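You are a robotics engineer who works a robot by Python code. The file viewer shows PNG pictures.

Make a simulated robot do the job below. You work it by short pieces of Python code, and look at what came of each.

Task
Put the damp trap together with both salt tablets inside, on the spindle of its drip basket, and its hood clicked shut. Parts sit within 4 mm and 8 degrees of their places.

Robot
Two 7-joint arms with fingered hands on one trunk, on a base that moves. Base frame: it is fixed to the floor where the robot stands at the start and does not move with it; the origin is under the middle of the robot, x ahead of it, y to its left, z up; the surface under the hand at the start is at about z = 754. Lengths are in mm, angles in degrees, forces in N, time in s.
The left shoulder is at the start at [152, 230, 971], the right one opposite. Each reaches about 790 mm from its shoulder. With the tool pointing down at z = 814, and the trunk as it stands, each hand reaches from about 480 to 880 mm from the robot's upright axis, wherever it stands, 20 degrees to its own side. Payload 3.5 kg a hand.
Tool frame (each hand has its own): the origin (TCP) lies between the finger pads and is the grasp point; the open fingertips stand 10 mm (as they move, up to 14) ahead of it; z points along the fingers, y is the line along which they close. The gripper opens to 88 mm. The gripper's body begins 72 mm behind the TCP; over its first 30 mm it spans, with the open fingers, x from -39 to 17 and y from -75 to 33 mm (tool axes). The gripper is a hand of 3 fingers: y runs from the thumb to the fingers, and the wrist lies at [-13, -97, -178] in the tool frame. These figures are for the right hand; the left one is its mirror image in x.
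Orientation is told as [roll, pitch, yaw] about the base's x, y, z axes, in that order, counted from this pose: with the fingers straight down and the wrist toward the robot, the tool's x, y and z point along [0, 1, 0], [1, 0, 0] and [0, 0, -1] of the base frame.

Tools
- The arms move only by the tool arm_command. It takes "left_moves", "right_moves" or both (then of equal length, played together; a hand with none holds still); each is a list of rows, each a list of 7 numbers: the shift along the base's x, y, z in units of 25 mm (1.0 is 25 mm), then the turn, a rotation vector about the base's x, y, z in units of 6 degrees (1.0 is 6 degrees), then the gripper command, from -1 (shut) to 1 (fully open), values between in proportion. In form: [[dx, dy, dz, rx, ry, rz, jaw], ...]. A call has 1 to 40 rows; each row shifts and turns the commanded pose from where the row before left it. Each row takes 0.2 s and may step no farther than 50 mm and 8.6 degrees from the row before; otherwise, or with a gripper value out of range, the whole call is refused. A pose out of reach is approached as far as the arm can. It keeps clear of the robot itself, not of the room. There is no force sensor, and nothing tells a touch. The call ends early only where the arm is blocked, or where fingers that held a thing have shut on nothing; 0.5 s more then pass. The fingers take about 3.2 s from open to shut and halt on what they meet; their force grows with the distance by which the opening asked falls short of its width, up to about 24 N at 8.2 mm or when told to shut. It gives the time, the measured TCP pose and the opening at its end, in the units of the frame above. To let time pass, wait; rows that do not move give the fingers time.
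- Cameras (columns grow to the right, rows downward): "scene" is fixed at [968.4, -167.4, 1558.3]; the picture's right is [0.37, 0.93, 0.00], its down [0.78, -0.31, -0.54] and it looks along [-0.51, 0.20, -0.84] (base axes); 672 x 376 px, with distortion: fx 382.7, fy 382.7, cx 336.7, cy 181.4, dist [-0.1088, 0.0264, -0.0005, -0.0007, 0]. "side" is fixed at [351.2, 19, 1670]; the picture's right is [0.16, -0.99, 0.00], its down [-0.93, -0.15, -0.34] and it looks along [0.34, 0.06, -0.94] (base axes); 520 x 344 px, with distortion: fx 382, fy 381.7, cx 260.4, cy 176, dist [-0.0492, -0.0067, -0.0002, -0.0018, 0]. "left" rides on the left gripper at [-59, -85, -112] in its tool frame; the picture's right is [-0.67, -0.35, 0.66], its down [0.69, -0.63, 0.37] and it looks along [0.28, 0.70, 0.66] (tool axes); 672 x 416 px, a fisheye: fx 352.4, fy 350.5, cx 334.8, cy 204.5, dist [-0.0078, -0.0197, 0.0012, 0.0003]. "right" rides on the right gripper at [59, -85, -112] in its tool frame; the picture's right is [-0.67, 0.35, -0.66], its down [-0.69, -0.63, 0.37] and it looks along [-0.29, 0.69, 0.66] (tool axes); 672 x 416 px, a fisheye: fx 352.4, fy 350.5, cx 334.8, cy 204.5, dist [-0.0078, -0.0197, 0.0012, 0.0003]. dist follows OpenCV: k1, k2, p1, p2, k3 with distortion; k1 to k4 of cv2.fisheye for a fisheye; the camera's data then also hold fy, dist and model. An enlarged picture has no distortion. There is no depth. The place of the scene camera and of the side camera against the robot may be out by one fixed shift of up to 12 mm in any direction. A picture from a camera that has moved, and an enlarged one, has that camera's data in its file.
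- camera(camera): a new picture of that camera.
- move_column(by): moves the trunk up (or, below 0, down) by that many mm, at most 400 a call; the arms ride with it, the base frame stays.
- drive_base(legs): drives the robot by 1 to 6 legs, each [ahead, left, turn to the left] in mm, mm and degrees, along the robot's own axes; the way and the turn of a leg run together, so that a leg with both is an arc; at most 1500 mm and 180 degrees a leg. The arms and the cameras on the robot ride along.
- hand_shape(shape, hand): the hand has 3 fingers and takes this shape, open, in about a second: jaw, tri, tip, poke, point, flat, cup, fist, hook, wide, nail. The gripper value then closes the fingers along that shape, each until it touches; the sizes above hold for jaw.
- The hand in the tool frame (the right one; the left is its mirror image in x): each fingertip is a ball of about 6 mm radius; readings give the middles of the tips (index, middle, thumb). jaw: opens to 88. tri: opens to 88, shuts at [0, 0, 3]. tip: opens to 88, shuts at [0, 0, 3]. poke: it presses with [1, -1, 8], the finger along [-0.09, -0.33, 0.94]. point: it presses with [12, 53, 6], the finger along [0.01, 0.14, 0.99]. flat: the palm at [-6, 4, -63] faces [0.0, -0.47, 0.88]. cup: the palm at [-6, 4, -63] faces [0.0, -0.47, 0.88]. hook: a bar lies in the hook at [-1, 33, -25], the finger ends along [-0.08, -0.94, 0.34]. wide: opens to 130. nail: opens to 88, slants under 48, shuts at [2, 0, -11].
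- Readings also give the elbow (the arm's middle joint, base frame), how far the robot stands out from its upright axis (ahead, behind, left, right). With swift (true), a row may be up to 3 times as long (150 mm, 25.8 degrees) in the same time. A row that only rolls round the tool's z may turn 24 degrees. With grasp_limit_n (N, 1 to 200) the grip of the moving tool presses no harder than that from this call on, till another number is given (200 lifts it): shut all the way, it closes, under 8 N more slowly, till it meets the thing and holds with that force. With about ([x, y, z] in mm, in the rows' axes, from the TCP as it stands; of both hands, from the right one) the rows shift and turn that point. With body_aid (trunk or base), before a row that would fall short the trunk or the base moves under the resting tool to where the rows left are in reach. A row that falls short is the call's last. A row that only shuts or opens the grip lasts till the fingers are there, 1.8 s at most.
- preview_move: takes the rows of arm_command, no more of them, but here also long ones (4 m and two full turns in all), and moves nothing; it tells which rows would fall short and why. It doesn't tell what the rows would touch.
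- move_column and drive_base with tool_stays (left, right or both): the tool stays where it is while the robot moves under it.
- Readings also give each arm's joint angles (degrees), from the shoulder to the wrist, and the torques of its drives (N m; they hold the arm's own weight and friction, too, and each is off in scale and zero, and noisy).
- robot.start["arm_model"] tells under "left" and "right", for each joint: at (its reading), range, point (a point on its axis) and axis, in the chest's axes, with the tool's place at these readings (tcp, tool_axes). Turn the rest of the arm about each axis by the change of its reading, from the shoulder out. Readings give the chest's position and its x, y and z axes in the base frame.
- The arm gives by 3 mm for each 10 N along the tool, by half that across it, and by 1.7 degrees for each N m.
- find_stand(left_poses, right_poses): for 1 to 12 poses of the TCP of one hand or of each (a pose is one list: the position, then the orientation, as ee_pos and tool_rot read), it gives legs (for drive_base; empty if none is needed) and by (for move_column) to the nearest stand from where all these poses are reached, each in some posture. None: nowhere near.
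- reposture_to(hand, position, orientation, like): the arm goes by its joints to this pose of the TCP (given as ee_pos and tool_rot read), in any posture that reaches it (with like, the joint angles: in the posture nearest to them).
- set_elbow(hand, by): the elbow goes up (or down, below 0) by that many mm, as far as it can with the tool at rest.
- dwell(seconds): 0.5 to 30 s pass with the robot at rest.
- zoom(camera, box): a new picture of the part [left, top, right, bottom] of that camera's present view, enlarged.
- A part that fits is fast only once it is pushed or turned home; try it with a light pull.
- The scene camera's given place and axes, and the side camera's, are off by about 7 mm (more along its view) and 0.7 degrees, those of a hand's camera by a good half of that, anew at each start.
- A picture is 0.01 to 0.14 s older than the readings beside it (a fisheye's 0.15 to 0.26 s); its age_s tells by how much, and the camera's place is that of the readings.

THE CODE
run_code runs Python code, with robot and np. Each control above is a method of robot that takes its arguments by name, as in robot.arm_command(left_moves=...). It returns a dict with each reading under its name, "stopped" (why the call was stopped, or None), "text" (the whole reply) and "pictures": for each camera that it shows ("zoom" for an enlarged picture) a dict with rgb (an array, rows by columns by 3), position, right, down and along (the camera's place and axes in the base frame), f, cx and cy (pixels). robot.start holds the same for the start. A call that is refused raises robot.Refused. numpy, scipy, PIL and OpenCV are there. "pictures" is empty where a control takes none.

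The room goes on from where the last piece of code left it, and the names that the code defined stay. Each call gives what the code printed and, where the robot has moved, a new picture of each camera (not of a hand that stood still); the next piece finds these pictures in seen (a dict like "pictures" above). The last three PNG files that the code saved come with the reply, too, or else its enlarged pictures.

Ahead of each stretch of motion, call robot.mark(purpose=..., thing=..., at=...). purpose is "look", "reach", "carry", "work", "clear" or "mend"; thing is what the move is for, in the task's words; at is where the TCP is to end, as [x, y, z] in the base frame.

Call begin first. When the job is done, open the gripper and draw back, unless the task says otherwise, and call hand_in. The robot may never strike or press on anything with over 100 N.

Request:
begin()

```text
The code runs in /workdir/runs/start0.
time_s: 0.0
left_ee_pos: [460.4, 244.3, 1089.3]
left_tool_rot: [0.0, 0.1, 0.1]
left_width: 87.7
left_shape: jaw
left_fingertips: [[-4.7, 49.4, 2.2], [8.0, 49.7, 2.4], [-0.6, -50.1, 0.5]]
left_joint angles: [134.5, 90.5, -51.5, 115.2, 152.3, -135.3, 109.1]
left_joint torques: [9.7, -0.47, 4.35, -2.46, -0.43, 0.0, 0.05]
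left_elbow: [275.1, 472.1, 1097.0]
right_ee_pos: [480.4, -178.5, 1030.8]
right_tool_rot: [0.0, 0.1, 0.0]
right_width: 87.6
right_shape: jaw
right_fingertips: [[5.6, 49.5, 2.1], [-9.2, 49.8, 2.7], [0.1, -50.0, 1.0]]
right_joint angles: [136.1, 83.2, -62.7, 122.5, -124.6, 120.4, -150.0]
right_joint torques: [7.48, -0.31, 4.41, -3.05, -0.32, -0.31, -0.05]
right_elbow: [308.0, -446.6, 1108.3]
trunk travel left (down, up): [-61.0, 394.0]
robot x, y, heading: [1.8, 2.7, -0.1]
stands out: [545.0, 246.0, 543.0, 514.0]
chest position: [94.3, 0.0, 960.9]
chest axes: [[0.9174, -0.0001, -0.398], [0.0, 1.0, -0.0002], [0.398, 0.0002, 0.9174]]
at 0 s; pictures: scene, right, left, side
```

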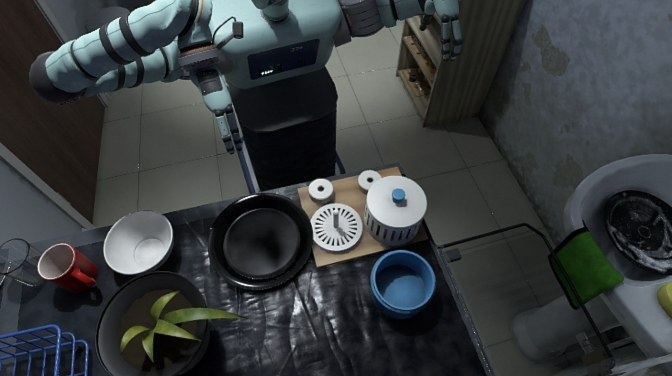

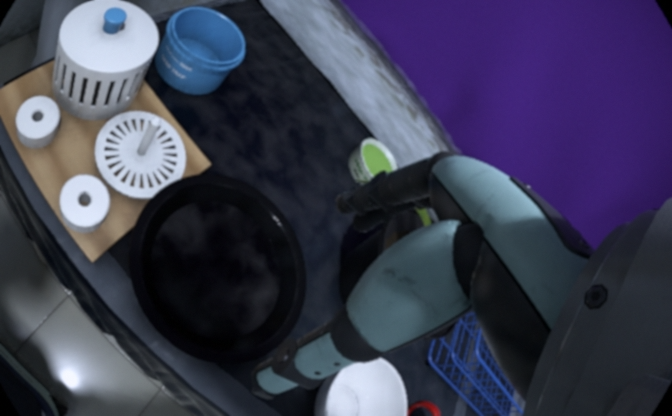

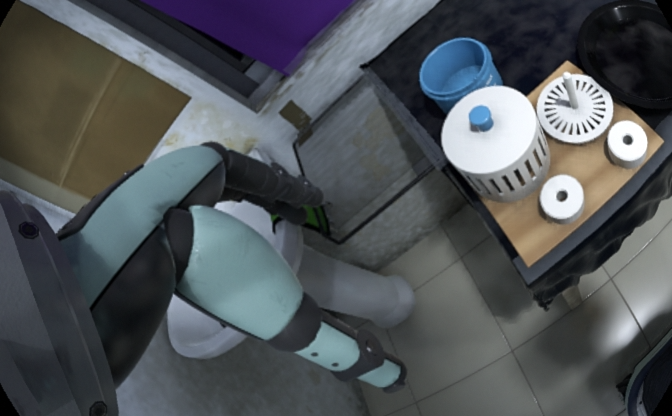

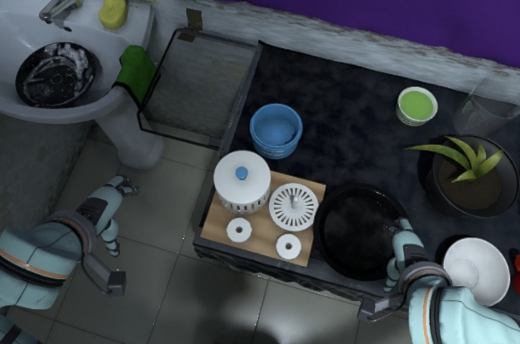

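```python
import pickle, cv2
from PIL import Image
print(robot.start.keys())
for k,v in robot.start['pictures'].items():
    print(k,{a:b for a,b in v.items() if a!='rgb'})
print(robot.start['arm_model'])
z1=robot.zoom(camera='scene',box=[290,160,450,330])
z2=robot.zoom(camera='side',box=[190,95,340,275])
print(z1['text'])
for z in (z1,z2):
    print({a:b for a,b in z['pictures']['zoom'].items() if a!='rgb'}, z['pictures']['zoom']['rgb'].shape)
```

```text
dict_keys(['stopped', 'text', 'time_s', 'left_ee_pos', 'left_tool_rot', 'left_width', 'left_shape', 'left_fingertips', 'left_joint angles', 'left_joint torques', 'left_elbow', 'right_ee_pos', 'right_tool_rot', 'right_width', 'right_shape', 'right_fingertips', 'right_joint angles', 'right_joint torques', 'right_elbow', 'trunk travel left (down, up)', 'robot x, y, heading', 'stands out', 'chest position', 'chest axes', 'pictures', 'arm_model'])
scene {'position': array([ 968.4, -167.4, 1558.3]), 'right': array([0.3661, 0.9306, 0.    ]), 'down': array([ 0.7813, -0.3073, -0.5433]), 'along': array([-0.5056,  0.1989, -0.8395]), 'f': 382.7, 'cx': 336.7, 'cy': 181.4, 'fy': 382.7, 'dist': array([-0.1088,  0.0264, -0.0005, -0.0007,  0.    ]), 'model': 'radial', 'age_s': 0.022}
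right {'position': array([ 395.1, -118.6, 1143.2]), 'right': array([ 0.3503, -0.6681,  0.6565]), 'down': array([-0.6285, -0.6873, -0.3641]), 'along': array([ 0.6945, -0.2851, -0.6606]), 'f': 352.4, 'cx': 334.8, 'cy': 204.5, 'fy': 350.5, 'dist': array([-0.0078, -0.0197,  0.0012,  0.0003]), 'model': 'fisheye', 'age_s': 0.196}
left {'position': array([ 374.8,  185.6, 1200.3]), 'right': array([-0.3504, -0.6699, -0.6546]), 'down': array([-0.6307,  0.6855, -0.3639]), 'along': array([ 0.6924,  0.2853, -0.6626]), 'f': 352.4, 'cx': 334.8, 'cy': 204.5, 'fy': 350.5, 'dist': array([-0.0078, -0.0197,  0.0012,  0.0003]), 'model': 'fisheye', 'age_s': 0.22}
side {'position': array([ 351.2,   19. , 1670. ]), 'right': array([ 0.1634, -0.9866,  0.    ]), 'down': array([-0.9273, -0.1536, -0.3415]), 'along': array([ 0.3369,  0.0558, -0.9399]), 'f': 382.0, 'cx': 260.4, 'cy': 176.0, 'fy': 381.7, 'dist': array([-0.0492, -0.0067, -0.0002, -0.0018,  0.    ]), 'model': 'radial', 'age_s': 0.033}
{'left': {'at': [134.47, 90.45, -51.5, 115.16, 152.31, -135.3, 109.13], 'range': [[-66.0, 170.0], [-23.0, 147.0], [-147.0, 147.0], [2.0, 144.0], [-164.0, 164.0], [-164.0, 164.0], [-172.0, 172.0]], 'point': [[35.4, 172.8, -0.1], [49.4, 230.2, 32.4], [67.8, 307.5, 75.5], [113.4, 473.2, 200.8], [119.8, 414.6, 276.4], [119.7, 255.6, 388.3], [167.6, 255.7, 361.4]], 'axis': [[0.0014, -0.9553, -0.2957], [-0.7036, -0.2111, 0.6785], [-0.2032, -0.8552, -0.4768], [0.9745, -0.1295, -0.1831], [0.0005, 0.8178, -0.5755], [-0.8372, 0.2827, -0.4682], [-0.8716, -0.0003, 0.4902]], 'slides': [False, False, False, False, False, False, False], 'tcp': [279.8, 243.0, 264.3], 'tool_axes': [[-0.0008, 1.0, -0.0007], [0.916, 0.001, 0.4011], [0.4011, -0.0004, -0.916]]}, 'right': {'at': [136.08, 83.17, -62.74, 122.47, -124.58, 120.44, -149.96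], 'range': [[-66.0, 170.0], [-23.0, 147.0], [-147.0, 147.0], [2.0, 144.0], [-164.0, 164.0], [-164.0, 164.0], [-172.0, 172.0]], 'point': [[35.4, -173.2, -0.1], [49.1, -230.5, 32.7], [74.4, -301.5, 82.5], [140.0, -449.5, 220.5], [154.4, -373.3, 277.0], [162.8, -190.9, 343.5], [210.8, -190.8, 316.5]], 'axis': [[-0.0013, -0.9554, 0.2953], [0.7233, -0.2048, -0.6595], [0.2799, -0.7861, 0.5511], [-0.9321, -0.0851, 0.352], [0.0436, 0.9386, 0.3423], [0.2236, 0.7497, -0.6229], [0.8717, 0.0001, -0.4901]], 'slides': [False, False, False, False, False, False, False], 'tcp': [322.9, -178.2, 219.5], 'tool_axes': [[0.0, 1.0, 0.0001], [0.916, 0.0, 0.4012], [0.4012, 0.0001, -0.916]]}}
2.17 times; it has an f, cx and cy of its own
{'position': array([ 968.4, -167.4, 1558.3]), 'right': array([0.3661, 0.9306, 0.    ]), 'down': array([ 0.7813, -0.3073, -0.5433]), 'along': array([-0.5056,  0.1989, -0.8395]), 'f': 828.8, 'cx': 261.3, 'cy': 46.8, 'age_s': 0.022} (378, 672, 3)
{'position': array([ 351.2,   19. , 1670. ]), 'right': array([ 0.1634, -0.9866,  0.    ]), 'down': array([-0.9273, -0.1536, -0.3415]), 'along': array([ 0.3369,  0.0558, -0.9399]), 'f': 730.7, 'cx': 250.8, 'cy': 155.7, 'age_s': 0.033} (347, 520, 3)
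at 0 s; pictures: 002_zoom.png, 003_zoom.png
```

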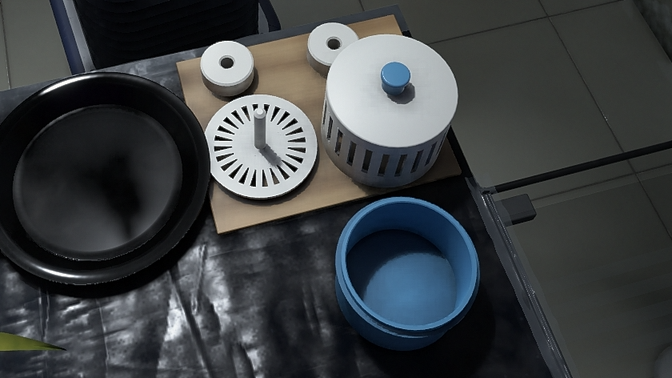

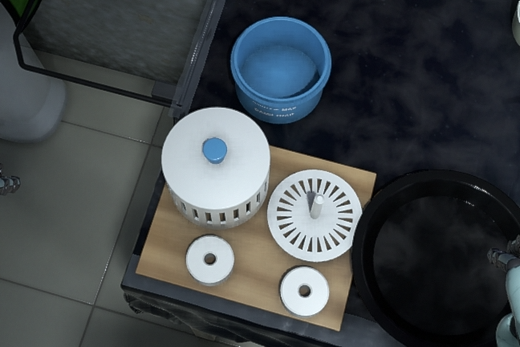

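```python
Z={}
def zm(name,cam,box):
    r=robot.zoom(camera=cam,box=box); Z[name]=r['pictures']['zoom']; print(name,r['text'],Z[name]['rgb'].shape); return Z[name]
zm('sc_tub','scene',[360,245,450,325])
zm('si_tub','side',[240,98,310,165])
zm('r_tub','right',[145,0,260,100])
```

```text
sc_tub 4.52 times; it has an f, cx and cy of its own (378, 672, 3)
si_tub 5.15 times; it has an f, cx and cy of its own (347, 520, 3)
r_tub 3.96 times; it has an f, cx and cy of its own (672, 672, 3)
at 0 s; pictures: 004_zoom.png, 005_zoom.png, 006_zoom.png
```

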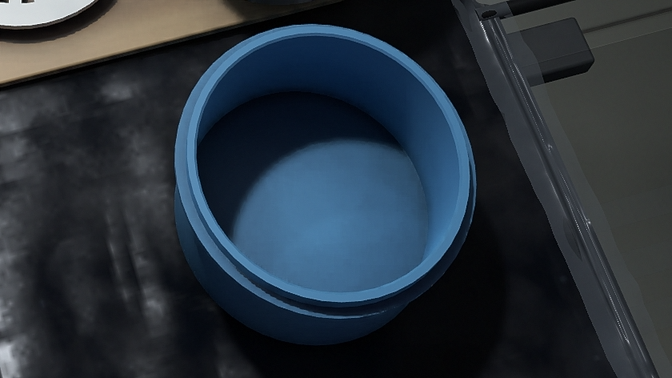

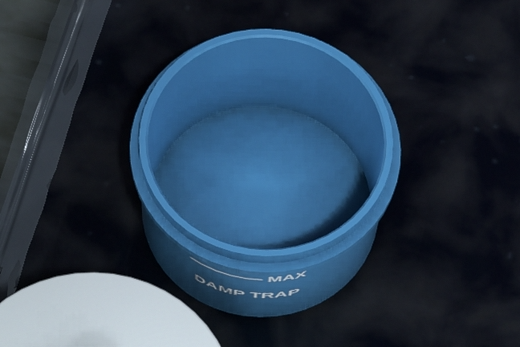

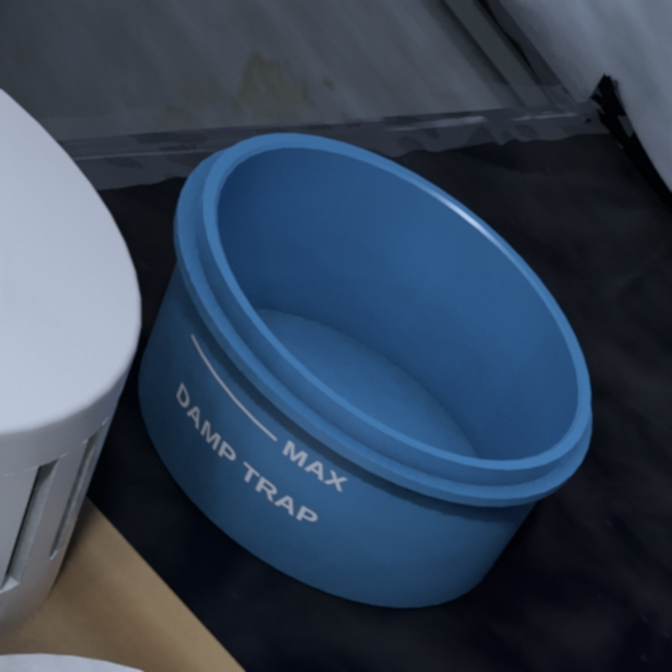

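```python
zm('sc_b','scene',[300,195,375,258])
zm('si_b','side',[260,178,330,236])
zm('r_b','right',[85,100,200,205])
```

```text
sc_b 5.95 times; it has an f, cx and cy of its own (378, 672, 3)
si_b 5.95 times; it has an f, cx and cy of its own (347, 520, 3)
r_b 3.77 times; it has an f, cx and cy of its own (672, 672, 3)
at 0 s; pictures: 007_zoom.png, 008_zoom.png, 009_zoom.png
```

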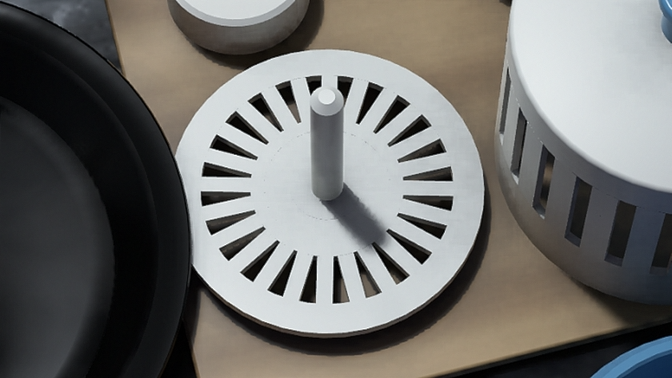

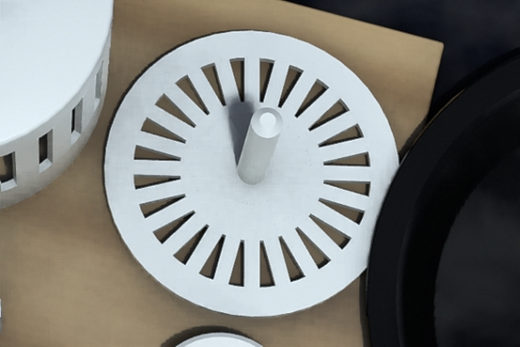

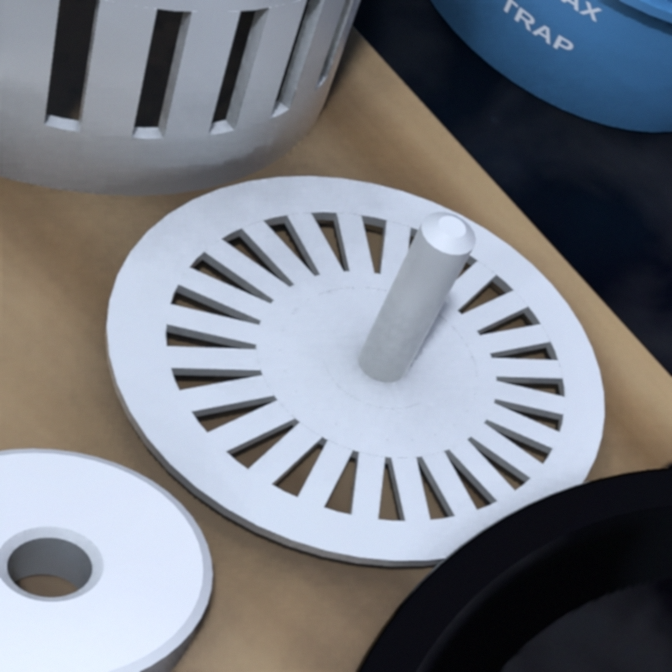

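```python
zm('sc_h','scene',[350,168,440,252])
zm('si_h','side',[205,145,280,220])
zm('r_h','right',[40,0,170,125])
```

```text
sc_h 4.44 times; it has an f, cx and cy of its own (378, 672, 3)
si_h 4.61 times; it has an f, cx and cy of its own (347, 520, 3)
r_h 2.07 times; it has an f, cx and cy of its own (672, 672, 3)
at 0 s; pictures: 010_zoom.png, 011_zoom.png, 012_zoom.png
```

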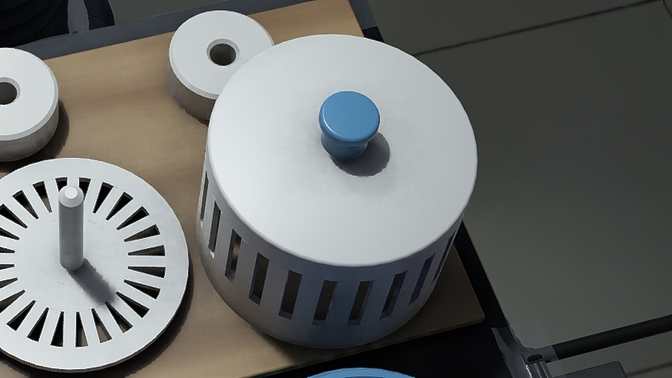

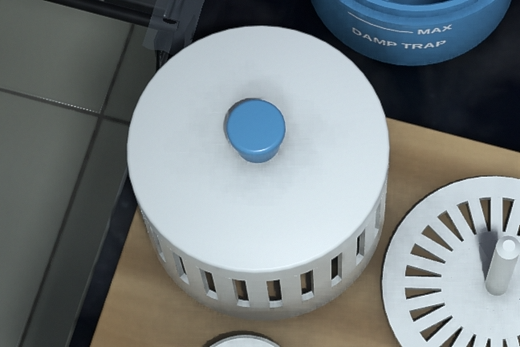

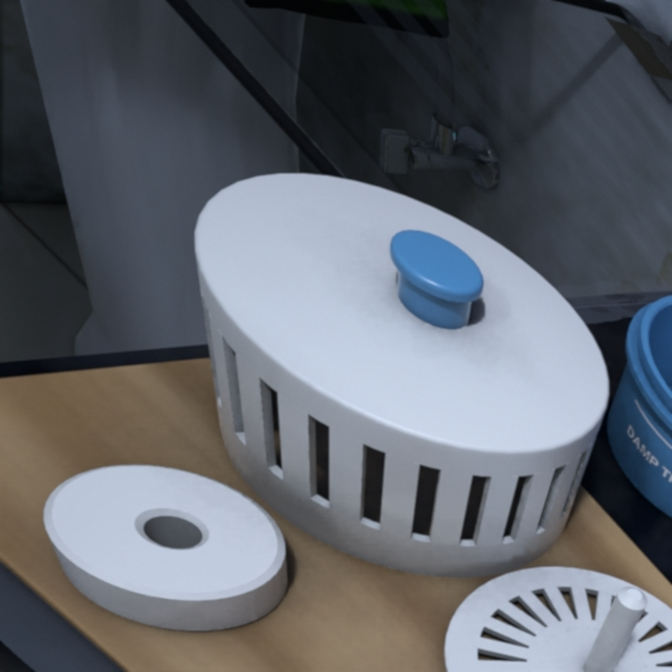

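```python
zm('l_h','left',[430,75,565,210])
zm('l_tub','left',[410,30,510,115])
zm('l_b','left',[525,60,660,175])
```

```text
l_h 3.48 times; it has an f, cx and cy of its own (672, 672, 3)
l_tub 4.95 times; it has an f, cx and cy of its own (672, 672, 3)
l_b 1.99 times; it has an f, cx and cy of its own (672, 672, 3)
at 0 s; pictures: 013_zoom.png, 014_zoom.png, 015_zoom.png
```

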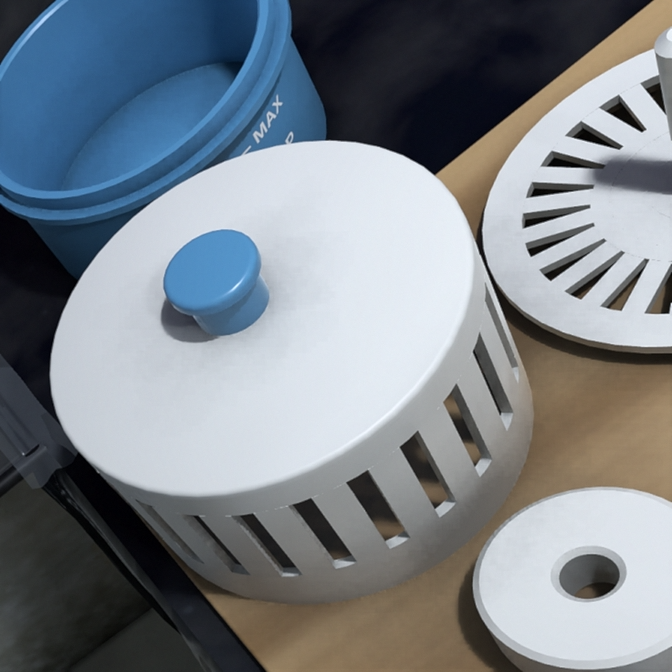

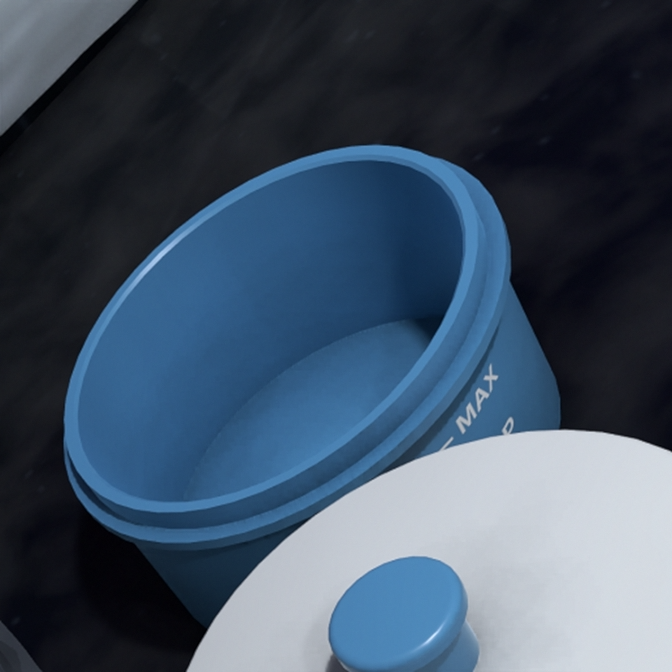

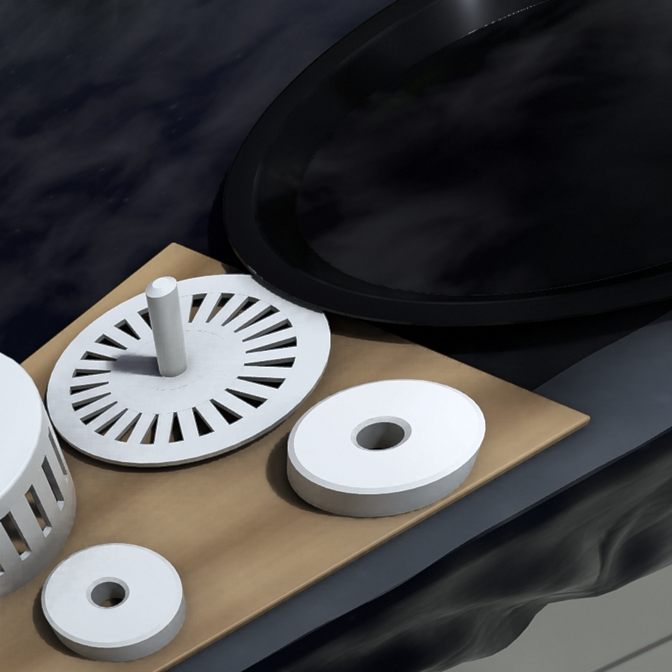

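```python
def proj(p,X):
    X=np.atleast_2d(np.array(X,float)); d=X-p['position']
    R=np.array([p['right'],p['down'],p['along']])
    c=d@R.T
    x=c[:,0]/c[:,2]; y=c[:,1]/c[:,2]
    m=p.get('model')
    if m=='radial':
        k1,k2,p1,p2,k3=p['dist']; r2=x*x+y*y; s=1+k1*r2+k2*r2**2+k3*r2**3
        x,y=x*s+2*p1*x*y+p2*(r2+2*x*x), y*s+p1*(r2+2*y*y)+2*p2*x*y
    elif m=='fisheye':
        r=np.hypot(c[:,0],c[:,1]); th=np.arctan2(r,c[:,2]); k=p['dist']
        td=th*(1+k[0]*th**2+k[1]*th**4+k[2]*th**6+k[3]*th**8)
        x=td*c[:,0]/r; y=td*c[:,1]/r
    return np.stack([p['f']*x+p['cx'],p.get('fy',p['f'])*y+p['cy']],1)
def ray(p,uv):
    uv=np.array(uv,float).reshape(-1,1,2)
    K=np.array([[p['f'],0,p['cx']],[0,p.get('fy',p['f']),p['cy']],[0,0,1]])
    m=p.get('model')
    if m=='radial': n=cv2.undistortPoints(uv,K,np.array(p['dist'],float))
    elif m=='fisheye': n=cv2.fisheye.undistortPoints(uv,K,np.array(p['dist'],float))
    else: n=cv2.undistortPoints(uv,K,None)
    n=n.reshape(-1,2)
    R=np.array([p['right'],p['down'],p['along']])
    d=np.c_[n,np.ones(len(n))]@R
    return d/np.linalg.norm(d,axis=1)[:,None]
def onz(p,uv,z):
    d=ray(p,uv); t=(z-p['position'][2])/d[:,2]; return p['position']+d*t[:,None]
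def tri(obs):
    A=np.zeros((3,3));b=np.zeros(3)
    for p,uv in obs:
        d=ray(p,uv)[0]; M=np.eye(3)-np.outer(d,d); A+=M; b+=M@p['position']
    X=np.linalg.solve(A,b)
    res=[]
    for p,uv in obs:
        d=ray(p,uv)[0]; M=np.eye(3)-np.outer(d,d); res.append(np.round(M@(p['position']-X),1))
    return np.round(X,1),res
for k in Z: print(k,{a:(np.round(b,3).tolist() if hasattr(b,'shape') else b) for a,b in Z[k].items() if a!='rgb'})
print('spindle top',tri([(Z['sc_b'],(326.5,96)),(Z['si_b'],(268,119.5)),(Z['r_b'],(450,227)),(Z['l_b'],(161,283))]))
print('spindle top LR',tri([(Z['r_b'],(450,227)),(Z['l_b'],(161,283))]))
print('knob top',tri([(Z['sc_h'],(350,115)),(Z['si_h'],(256,125)),(Z['r_h'],(437,262)),(Z['l_h'],(212,270))]))
print('knob top LR',tri([(Z['r_h'],(437,262)),(Z['l_h'],(212,270))]))
print('tabL',tri([(Z['sc_h'],(223,52)),(Z['r_h'],(172,527)),(Z['l_h'],(589,573))]))
print('tabL LR',tri([(Z['r_h'],(172,527)),(Z['l_h'],(589,573))]))
```

```text
sc_tub {'position': [968.4, -167.4, 1558.3], 'right': [0.366, 0.931, 0.0], 'down': [0.781, -0.307, -0.543], 'along': [-0.506, 0.199, -0.84], 'f': 1729.8, 'cx': 20.1, 'cy': -288.6, 'age_s': 0.022}
si_tub {'position': [351.2, 19.0, 1670.0], 'right': [0.163, -0.987, 0.0], 'down': [-0.927, -0.154, -0.342], 'along': [0.337, 0.056, -0.94], 'f': 1967.2, 'cx': 184.1, 'cy': 403.2, 'age_s': 0.033}
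r_tub {'position': [395.1, -118.6, 1143.2], 'right': [0.35, -0.668, 0.656], 'down': [-0.628, -0.687, -0.364], 'along': [0.694, -0.285, -0.661], 'f': 1394.0, 'cx': 982.0, 'cy': 1085.7, 'age_s': 0.196}
sc_b {'position': [968.4, -167.4, 1558.3], 'right': [0.366, 0.931, 0.0], 'down': [0.781, -0.307, -0.543], 'along': [-0.506, 0.199, -0.84], 'f': 2277.0, 'cx': 330.9, 'cy': -81.2, 'age_s': 0.022}
si_b {'position': [351.2, 19.0, 1670.0], 'right': [0.163, -0.987, 0.0], 'down': [-0.927, -0.154, -0.342], 'along': [0.337, 0.056, -0.94], 'f': 2272.4, 'cx': 53.3, 'cy': -11.7, 'age_s': 0.033}
r_b {'position': [395.1, -118.6, 1143.2], 'right': [0.35, -0.668, 0.656], 'down': [-0.628, -0.687, -0.364], 'along': [0.694, -0.285, -0.661], 'f': 1329.9, 'cx': 1207.8, 'cy': 588.7, 'age_s': 0.196}
sc_h {'position': [968.4, -167.4, 1558.3], 'right': [0.366, 0.931, 0.0], 'down': [0.781, -0.307, -0.543], 'along': [-0.506, 0.199, -0.84], 'f': 1699.8, 'cx': 74.1, 'cy': 60.1, 'age_s': 0.022}
si_h {'position': [351.2, 19.0, 1670.0], 'right': [0.163, -0.987, 0.0], 'down': [-0.927, -0.154, -0.342], 'along': [0.337, 0.056, -0.94], 'f': 1761.7, 'cx': 342.6, 'cy': 143.1, 'age_s': 0.033}
r_h {'position': [395.1, -118.6, 1143.2], 'right': [0.35, -0.668, 0.656], 'down': [-0.628, -0.687, -0.364], 'along': [0.694, -0.285, -0.661], 'f': 730.2, 'cx': 1049.3, 'cy': 793.2, 'age_s': 0.196}
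l_h {'position': [374.8, 185.6, 1200.3], 'right': [-0.35, -0.67, -0.655], 'down': [-0.631, 0.686, -0.364], 'along': [0.692, 0.285, -0.663], 'f': 1226.8, 'cx': -340.0, 'cy': 610.5, 'age_s': 0.22}
l_tub {'position': [374.8, 185.6, 1200.3], 'right': [-0.35, -0.67, -0.655], 'down': [-0.631, 0.686, -0.364], 'along': [0.692, 0.285, -0.663], 'f': 1744.9, 'cx': -387.6, 'cy': 1097.9, 'age_s': 0.22}
l_b {'position': [374.8, 185.6, 1200.3], 'right': [-0.35, -0.67, -0.655], 'down': [-0.631, 0.686, -0.364], 'along': [0.692, 0.285, -0.663], 'f': 701.9, 'cx': -423.8, 'cy': 613.7, 'age_s': 0.22}
spindle top (array([610.4, -23.7, 842.4]), [array([-3.2, -3.2,  1. ]), array([-1.3,  2.8, -0.5]), array([-0.3, -3.6, -1.3]), array([4.8, 4.1, 0.9])])
spindle top LR (array([618.9, -24.6, 833. ]), [array([-2.1,  0.1, -1.4]), array([ 2.1, -0.1,  1.4])])
knob top (array([637.8, 105.1, 877.6]), [array([-3.4, -2.7,  0.6]), array([-0.3,  3.5,  0.3]), array([ 0.6, -3.9, -2.7]), array([3.1, 3.1, 1.8])])
knob top LR (array([646. , 106.4, 869.8]), [array([-1.7,  0.1, -1.4]), array([ 1.7, -0.1,  1.4])])
tabL (array([532.2,  93.6, 786.3]), [array([-3.3, -1.5,  1.4]), array([-0.2, -3. , -1.8]), array([3.5, 4.4, 0.4])])
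tabL LR (array([537.5,  95.9, 776.3]), [array([-2. , -0. , -0.8]), array([2. , 0. , 0.8])])
at 0 s; pictures: none, as the robot has not moved
```

```python
zm('sc_t','scene',[302,163,390,208])
zm('si_t','side',[220,210,310,268])
zm('r_t','right',[50,165,120,240])
```

```text
sc_t 7.62 times; it has an f, cx and cy of its own (378, 672, 3)
si_t 5.76 times; it has an f, cx and cy of its own (347, 520, 3)
r_t 5.09 times; it has an f, cx and cy of its own (672, 672, 3)
at 0 s; pictures: 016_zoom.png, 017_zoom.png, 018_zoom.png
```

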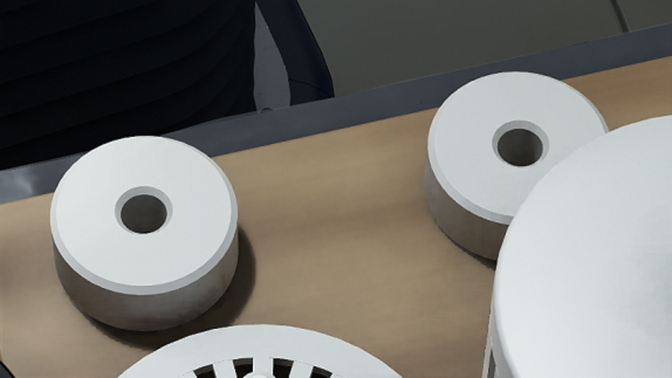

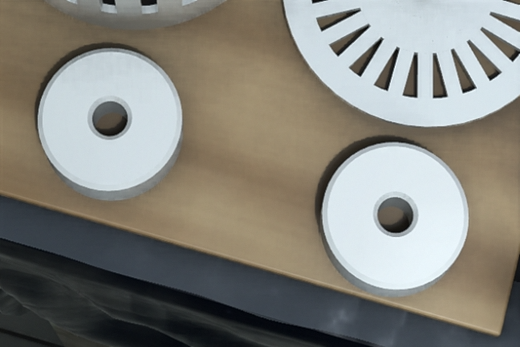

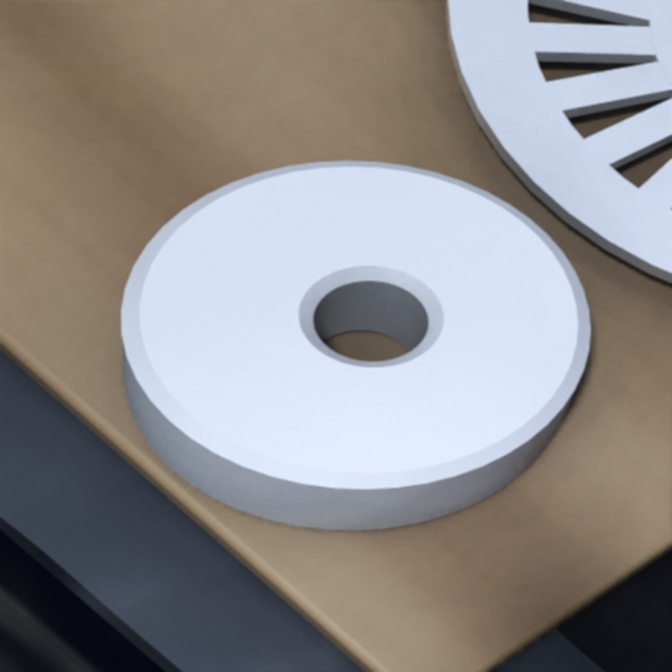

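```python
zm('sc_hand','scene',[150,0,290,165])
zm('si_hand','side',[345,205,480,335])
zm('si_lhand','side',[20,160,160,310])
```

```text
sc_hand 2.17 times; it has an f, cx and cy of its own (378, 672, 3)
si_hand 2.57 times; it has an f, cx and cy of its own (347, 520, 3)
si_lhand 2.25 times; it has an f, cx and cy of its own (347, 520, 3)
at 0 s; pictures: 019_zoom.png, 020_zoom.png, 021_zoom.png
```

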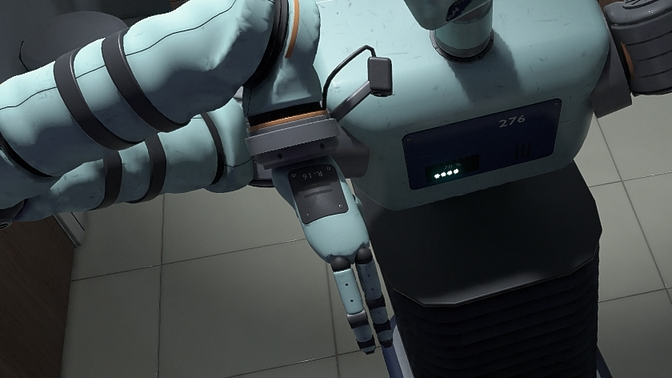

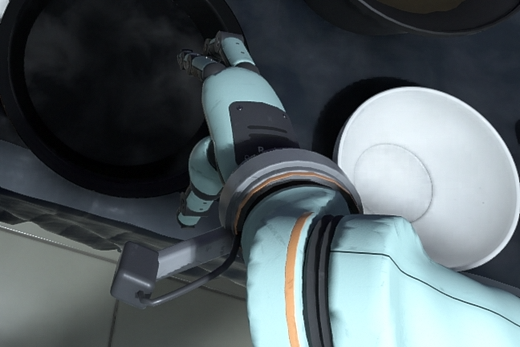

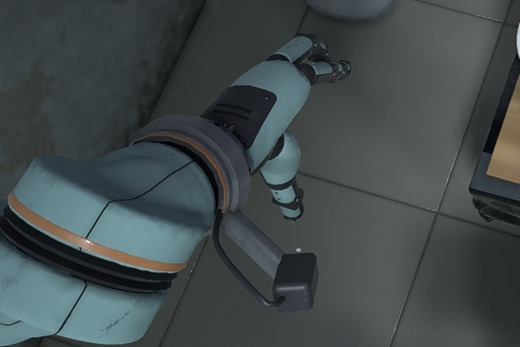

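```python
zm('r_tl','right',[8,88,70,155])
zm('l_tl','left',[530,168,595,230])
zm('sc_glass','scene',[410,190,640,376])
```

```text
r_tl 3.48 times; it has an f, cx and cy of its own (672, 672, 3)
l_tl 6.21 times; it has an f, cx and cy of its own (672, 672, 3)
sc_glass 1.84 times; it has an f, cx and cy of its own (378, 672, 3)
at 0 s; pictures: 022_zoom.png, 023_zoom.png, 024_zoom.png
```

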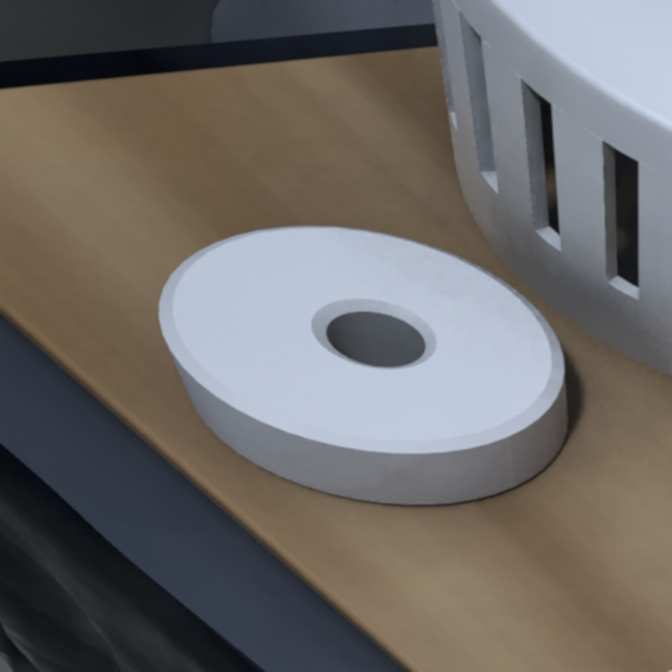

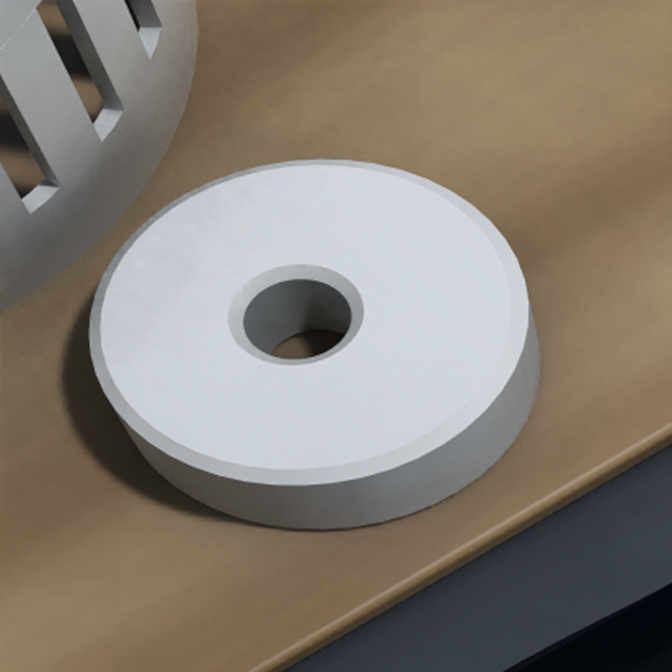

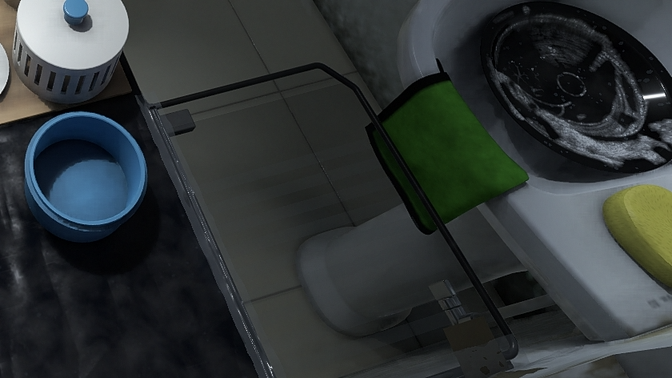

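```python
S0=robot.start['pictures']
print('glass corner',tri([(Z['sc_glass'],(320,66)),(S0['side'],(143,130)),(S0['left'],(340,243))]))
print('glass wall corner',tri([(Z['sc_glass'],(512,350)),(S0['side'],(178,30)),(S0['left'],(296,145))]))
print('glass foot',tri([(Z['sc_glass'],(155,106)),(S0['side'],(220,149)),(S0['left'],(444,166))]))
Image.fromarray(S0['left']['rgb']).resize((1344,832),Image.LANCZOS).save('a.png')
Image.fromarray(S0['side']['rgb']).resize((1300,860),Image.LANCZOS).save('b.png')
Image.fromarray(S0['right']['rgb']).resize((1344,832),Image.LANCZOS).save('c.png')
```

```text
glass corner (array([762.6, 406.3, 748.8]), [array([ 0.4, -2. , -1.5]), array([-2.4,  1.2, -0.5]), array([1.9, 0.8, 2. ])])
glass wall corner (array([1105.4,  394.8,  741.8]), [array([-1.3, -3.1, -2.3]), array([1.5, 1.8, 1.9]), array([-0.1,  1.3,  0.4])])
glass foot (array([734.6, 184.6, 746.3]), [array([-1.3, -2.7, -0.8]), array([3.9, 6.4, 2.8]), array([-2.7, -3.7, -2. ])])
at 0 s; pictures: a.png, b.png, c.png
```

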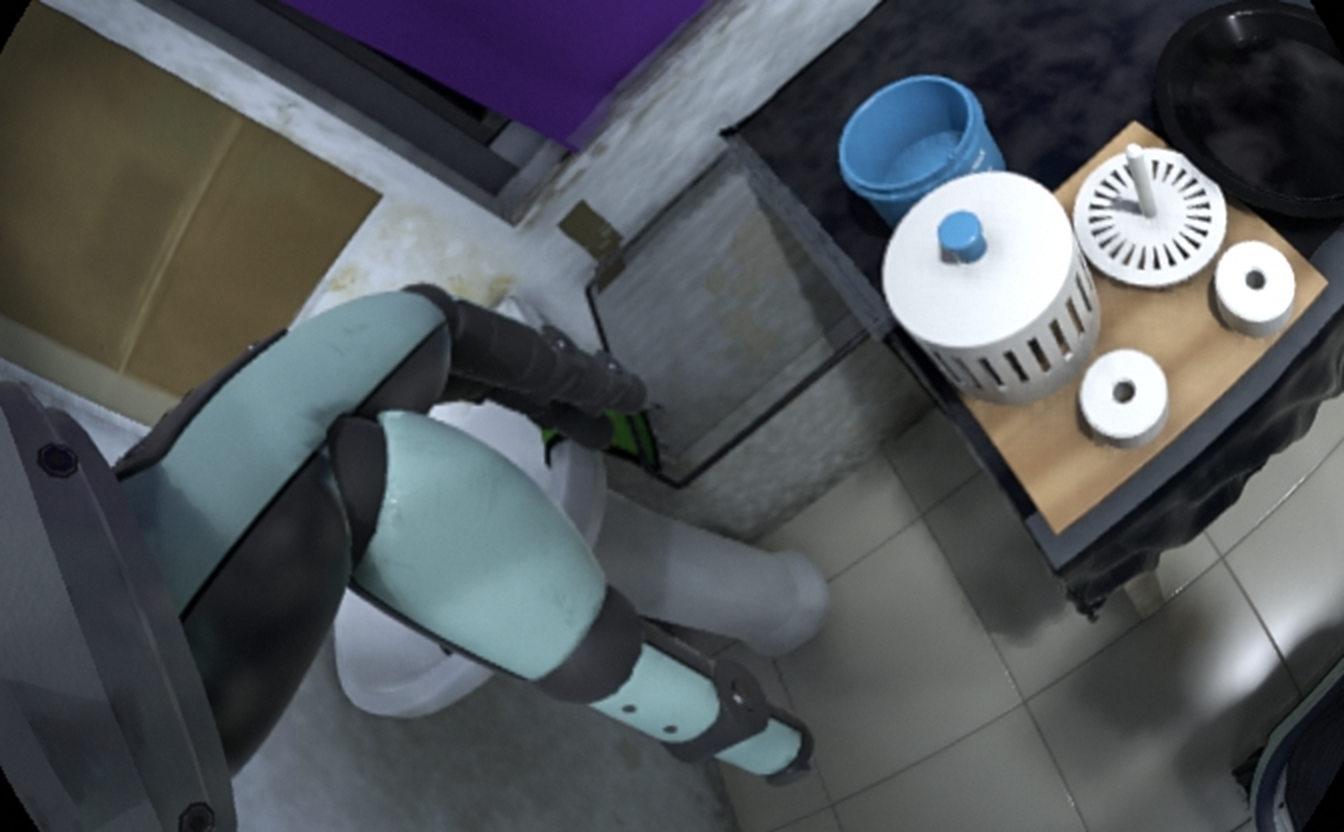

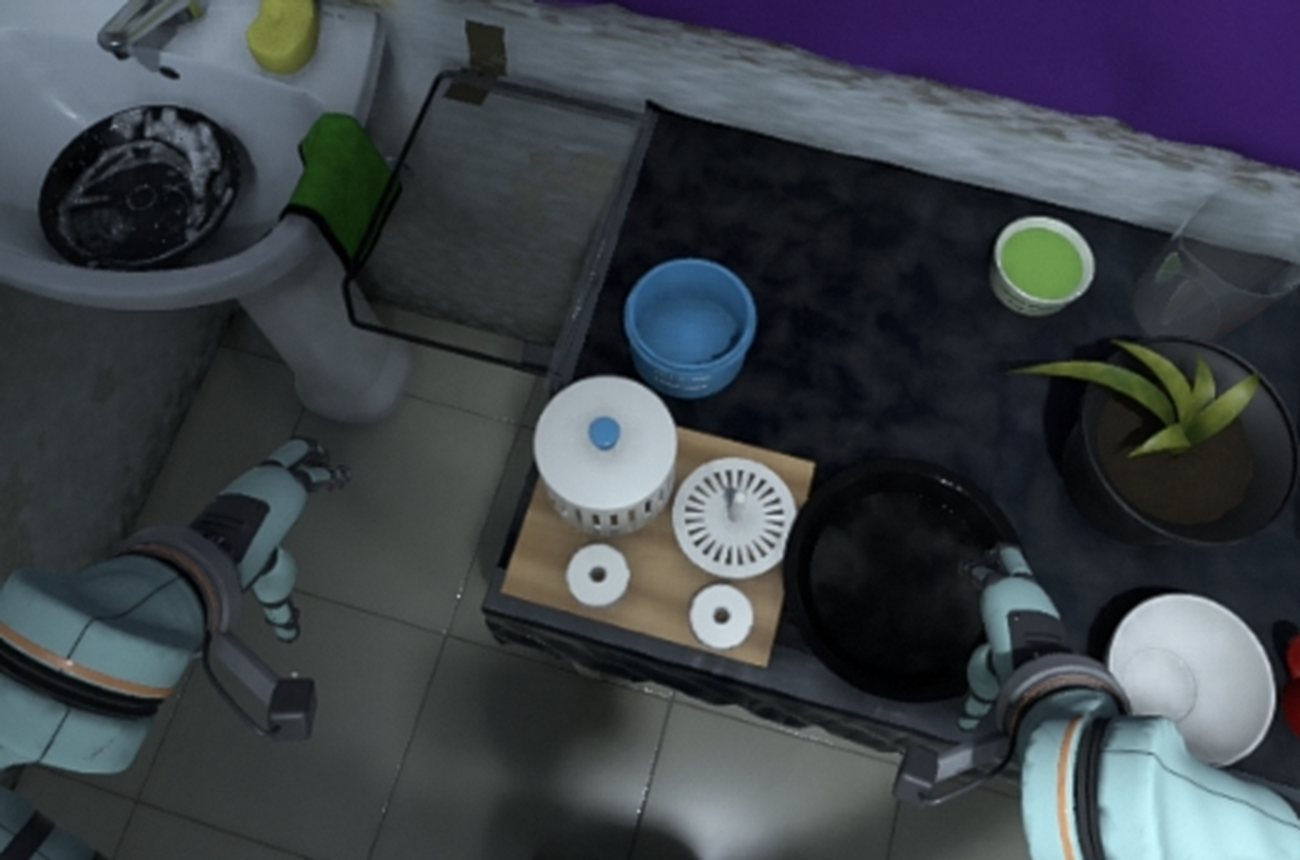

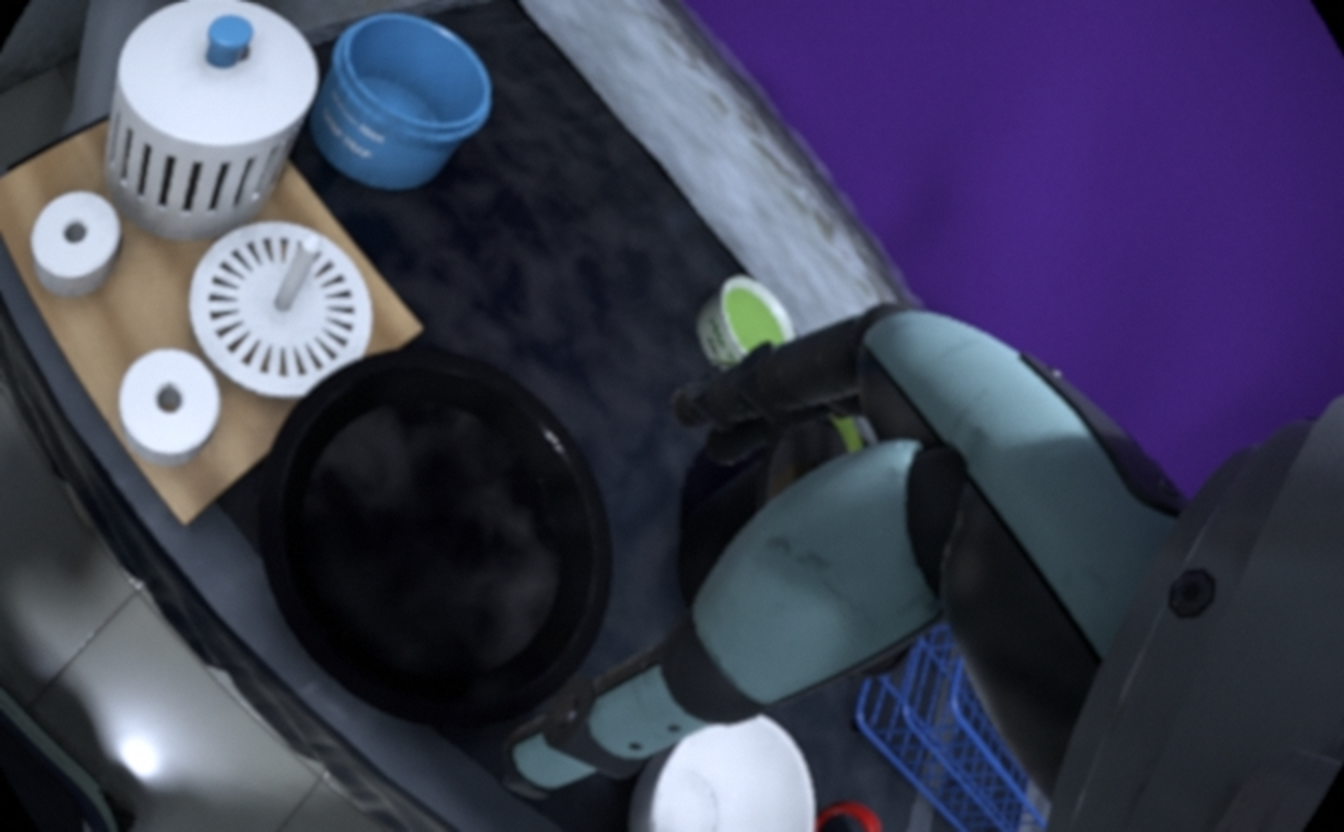

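```python
from scipy.optimize import least_squares
from scipy.spatial.transform import Rotation as Rot
from scipy.ndimage import map_coordinates, gaussian_filter
for k in S0: Z['0_'+k]=S0[k]
def camof(name):
    if name.startswith('0_'): return name[2:]
    return {'sc':'scene','si':'side','r':'right','l':'left'}[name.split('_')[0]]
P={}
for c in ('scene','side','left','right'):
    for i in range(6): P[f'{c}{i}']=0.
def corr(p,cam,P):
    v=np.array([P[f'{cam}{i}'] for i in range(6)])
    R=np.array([p['right'],p['down'],p['along']]).T
    R2=R@Rot.from_rotvec(np.radians(v[3:])).as_matrix()
    q=dict(p); q['position']=p['position']+R@v[:3]; q['right'],q['down'],q['along']=R2.T
    return q
def C(name,P_=None): return corr(Z[name],camof(name),P if P_ is None else P_)
pts={
 'sp':[('sc_b',(326.5,96)),('si_b',(268,119.5)),('r_b',(450,227)),('l_b',(161,283))],
 'kn':[('sc_h',(350,115)),('si_h',(256,125)),('r_h',(437,262)),('l_h',(212,270))],
 'tl':[('sc_t',(520.5,144)),('si_t',(109.5,117.5)),('r_tl',(373,333)),('l_tl',(296,314))],
 'tr':[('sc_t',(143.5,210)),('si_t',(396,214)),('r_t',(371,316)),('l_b',(380,433))],
 'gc':[('sc_glass',(320,66)),('0_side',(143,130)),('0_left',(340,243))],
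}
for k,o in pts.items():
    X,_=tri([(Z[n],uv) for n,uv in o]); P[k+'x'],P[k+'y'],P[k+'z']=X
def prior(P):
    r=[]
    for c,(st,sr) in {'scene':(8,.5),'side':(8,.5),'left':(2.5,.27),'right':(2.5,.27)}.items():
        r+=[P[f'{c}{i}']/st for i in range(3)]+[P[f'{c}{i}']/sr for i in range(3,6)]
    return np.array(r)
def solve(fun,keys,**kw):
    x0=np.array([P[k] for k in keys])
    def f(x):
        Q=dict(P); Q.update(zip(keys,x)); return fun(Q)
    s=least_squares(f,x0,**kw); P.update(zip(keys,s.x))
    cov=np.linalg.pinv(s.jac.T@s.jac)
    return s,dict(zip(keys,np.sqrt(np.diag(cov))))
def f1(Q):
    r=[prior(Q)]
    for k,o in pts.items():
        X=[Q[k+a] for a in 'xyz']
        for n,uv in o: r.append((proj(C(n,Q),X)[0]-uv)/1.5)
    return np.concatenate(r)
s,sd=solve(f1,list(P))
print(s.cost); print({k:(round(P[k],2),round(sd[k],2)) for k in P})
def fitc(name,uv,z):
    X=onz(C(name),uv,z)[:,:2]; A=np.c_[2*X,np.ones(len(X))]; s=np.linalg.lstsq(A,(X**2).sum(1),rcond=None)[0]
    return np.round([s[0],s[1],np.sqrt(s[2]+s[0]**2+s[1]**2)],1)
for z in (810,820,830):
    print(z,fitc('sc_tub',[(196,150),(310,35),(460,180),(350,292),(240,252)],z),fitc('si_tub',[(149,140),(265,37),(384,140),(265,249)],z),fitc('r_tub',[(217,215),(290,147),(579,400),(495,460)],z),fitc('l_tub',[(78,410),(370,159),(465,240),(160,501)],z))
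for z in (765,770,775):
    print(z,fitc('sc_b',[(330,49),(484,190),(330,333),(200,265)],z),fitc('si_b',[(105,170),(250,30),(255,316),(396,150)],z),fitc('r_b',[(107,325),(310,177),(604,410),(400,561)],z))
for z in (845,850,855):
    print(z,fitc('sc_h',[(207,145),(335,35),(477,155),(345,265)],z),fitc('si_h',[(128,145),(258,26),(389,148),(258,271)],z),fitc('l_h',[(51,365),(335,141),(476,260),(185,497)],z))
```

```text
4.4038404671645415
{'scene0': (np.float64(6.59), np.float64(4.1)), 'scene1': (np.float64(7.96), np.float64(5.02)), 'scene2': (np.float64(-3.87), np.float64(5.53)), 'scene3': (np.float64(-0.09), np.float64(0.31)), 'scene4': (np.float64(-0.13), np.float64(0.26)), 'scene5': (np.float64(-0.18), np.float64(0.31)), 'side0': (np.float64(3.47), np.float64(5.1)), 'side1': (np.float64(2.19), np.float64(5.22)), 'side2': (np.float64(6.05), np.float64(4.57)), 'side3': (np.float64(0.39), np.float64(0.34)), 'side4': (np.float64(0.08), np.float64(0.33)), 'side5': (np.float64(-0.18), np.float64(0.24)), 'left0': (np.float64(1.18), np.float64(2.04)), 'left1': (np.float64(0.72), np.float64(2.17)), 'left2': (np.float64(-1.28), np.float64(1.94)), 'left3': (np.float64(0.05), np.float64(0.23)), 'left4': (np.float64(0.17), np.float64(0.23)), 'left5': (np.float64(0.19), np.float64(0.2)), 'right0': (np.float64(0.36), np.float64(1.97)), 'right1': (np.float64(-1.24), np.float64(2.15)), 'right2': (np.float64(-0.35), np.float64(2.0)), 'right3': (np.float64(0.03), np.float64(0.23)), 'right4': (np.float64(0.05), np.float64(0.23)), 'right5': (np.float64(0.07), np.float64(0.21)), 'spx': (np.float64(615.72), np.float64(2.77)), 'spy': (np.float64(-24.78), np.float64(2.14)), 'spz': (np.float64(836.15), np.float64(3.88)), 'knx': (np.float64(643.23), np.float64(2.86)), 'kny': (np.float64(105.1),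 np.float64(2.21)), 'knz': (np.float64(872.38), np.float64(3.59)), 'tlx': (np.float64(535.53), np.float64(2.43)), 'tly': (np.float64(95.4), np.float64(2.24)), 'tlz': (np.float64(778.18), np.float64(4.44)), 'trx': (np.float64(515.89), np.float64(2.36)), 'try': (np.float64(-25.46), np.float64(2.17)), 'trz': (np.float64(778.97), np.float64(4.52)), 'gcx': (np.float64(770.95), np.float64(4.31)), 'gcy': (np.float64(409.49), np.float64(4.8)), 'gcz': (np.float64(739.34), np.float64(6.14))}
810 [797.4  51.2  57.8] [805.5  49.2  57.6] [813.7  53.9  58.9] [810.7  45.5  58.5]
820 [799.8  48.4  57.1] [800.2  48.8  56.9] [801.2  48.8  57.1] [799.4  49.1  57. ]
830 [802.3  45.5  56.3] [794.9  48.4  56.2] [788.7  43.7  55.4] [788.2  52.6  55.5]
765 [616.4 -24.   59.8] [616.2 -24.5  60.4] [616.3 -25.3  60.4]
770 [618.7 -24.9  59.4] [614.8 -24.3  60.1] [613.4 -26.5  59.6]
775 [621.  -25.8  59.1] [613.3 -24.1  59.7] [610.4 -27.7  58.8]
845 [643.4 104.5  64.5] [643.5 104.9  64.6] [643.6 105.3  65.1]
850 [645.7 102.6  64. ] [641.7 104.4  64.3] [639.8 106.4  64.2]
855 [648.1 100.7  63.6] [639.9 103.8  63.9] [635.9 107.5  63.3]
at 0 s; pictures: none, as the robot has not moved
```

```python
zm('sc_p','scene',[200,185,335,300])
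zm('si_p','side',[300,175,425,290])
zm('r_p','right',[120,160,320,370])
zm('l_p','left',[555,0,672,130])
def gam(im,g=0.45): return (255*(im/255.)**g).astype(np.uint8)
Image.fromarray(gam(Z['sc_p']['rgb'])).save('a.png');Image.fromarray(gam(Z['si_p']['rgb'])).save('b.png')
Image.fromarray(np.hstack([gam(Z['r_p']['rgb']),gam(Z['l_p']['rgb'])])).save('c.png')
```

```text
sc_p 3.20 times; it has an f, cx and cy of its own (378, 672, 3)
si_p 2.96 times; it has an f, cx and cy of its own (347, 520, 3)
r_p 2.53 times; it has an f, cx and cy of its own (672, 672, 3)
l_p 1.01 times; it has an f, cx and cy of its own (672, 672, 3)
at 0 s; pictures: a.png, b.png, c.png
```

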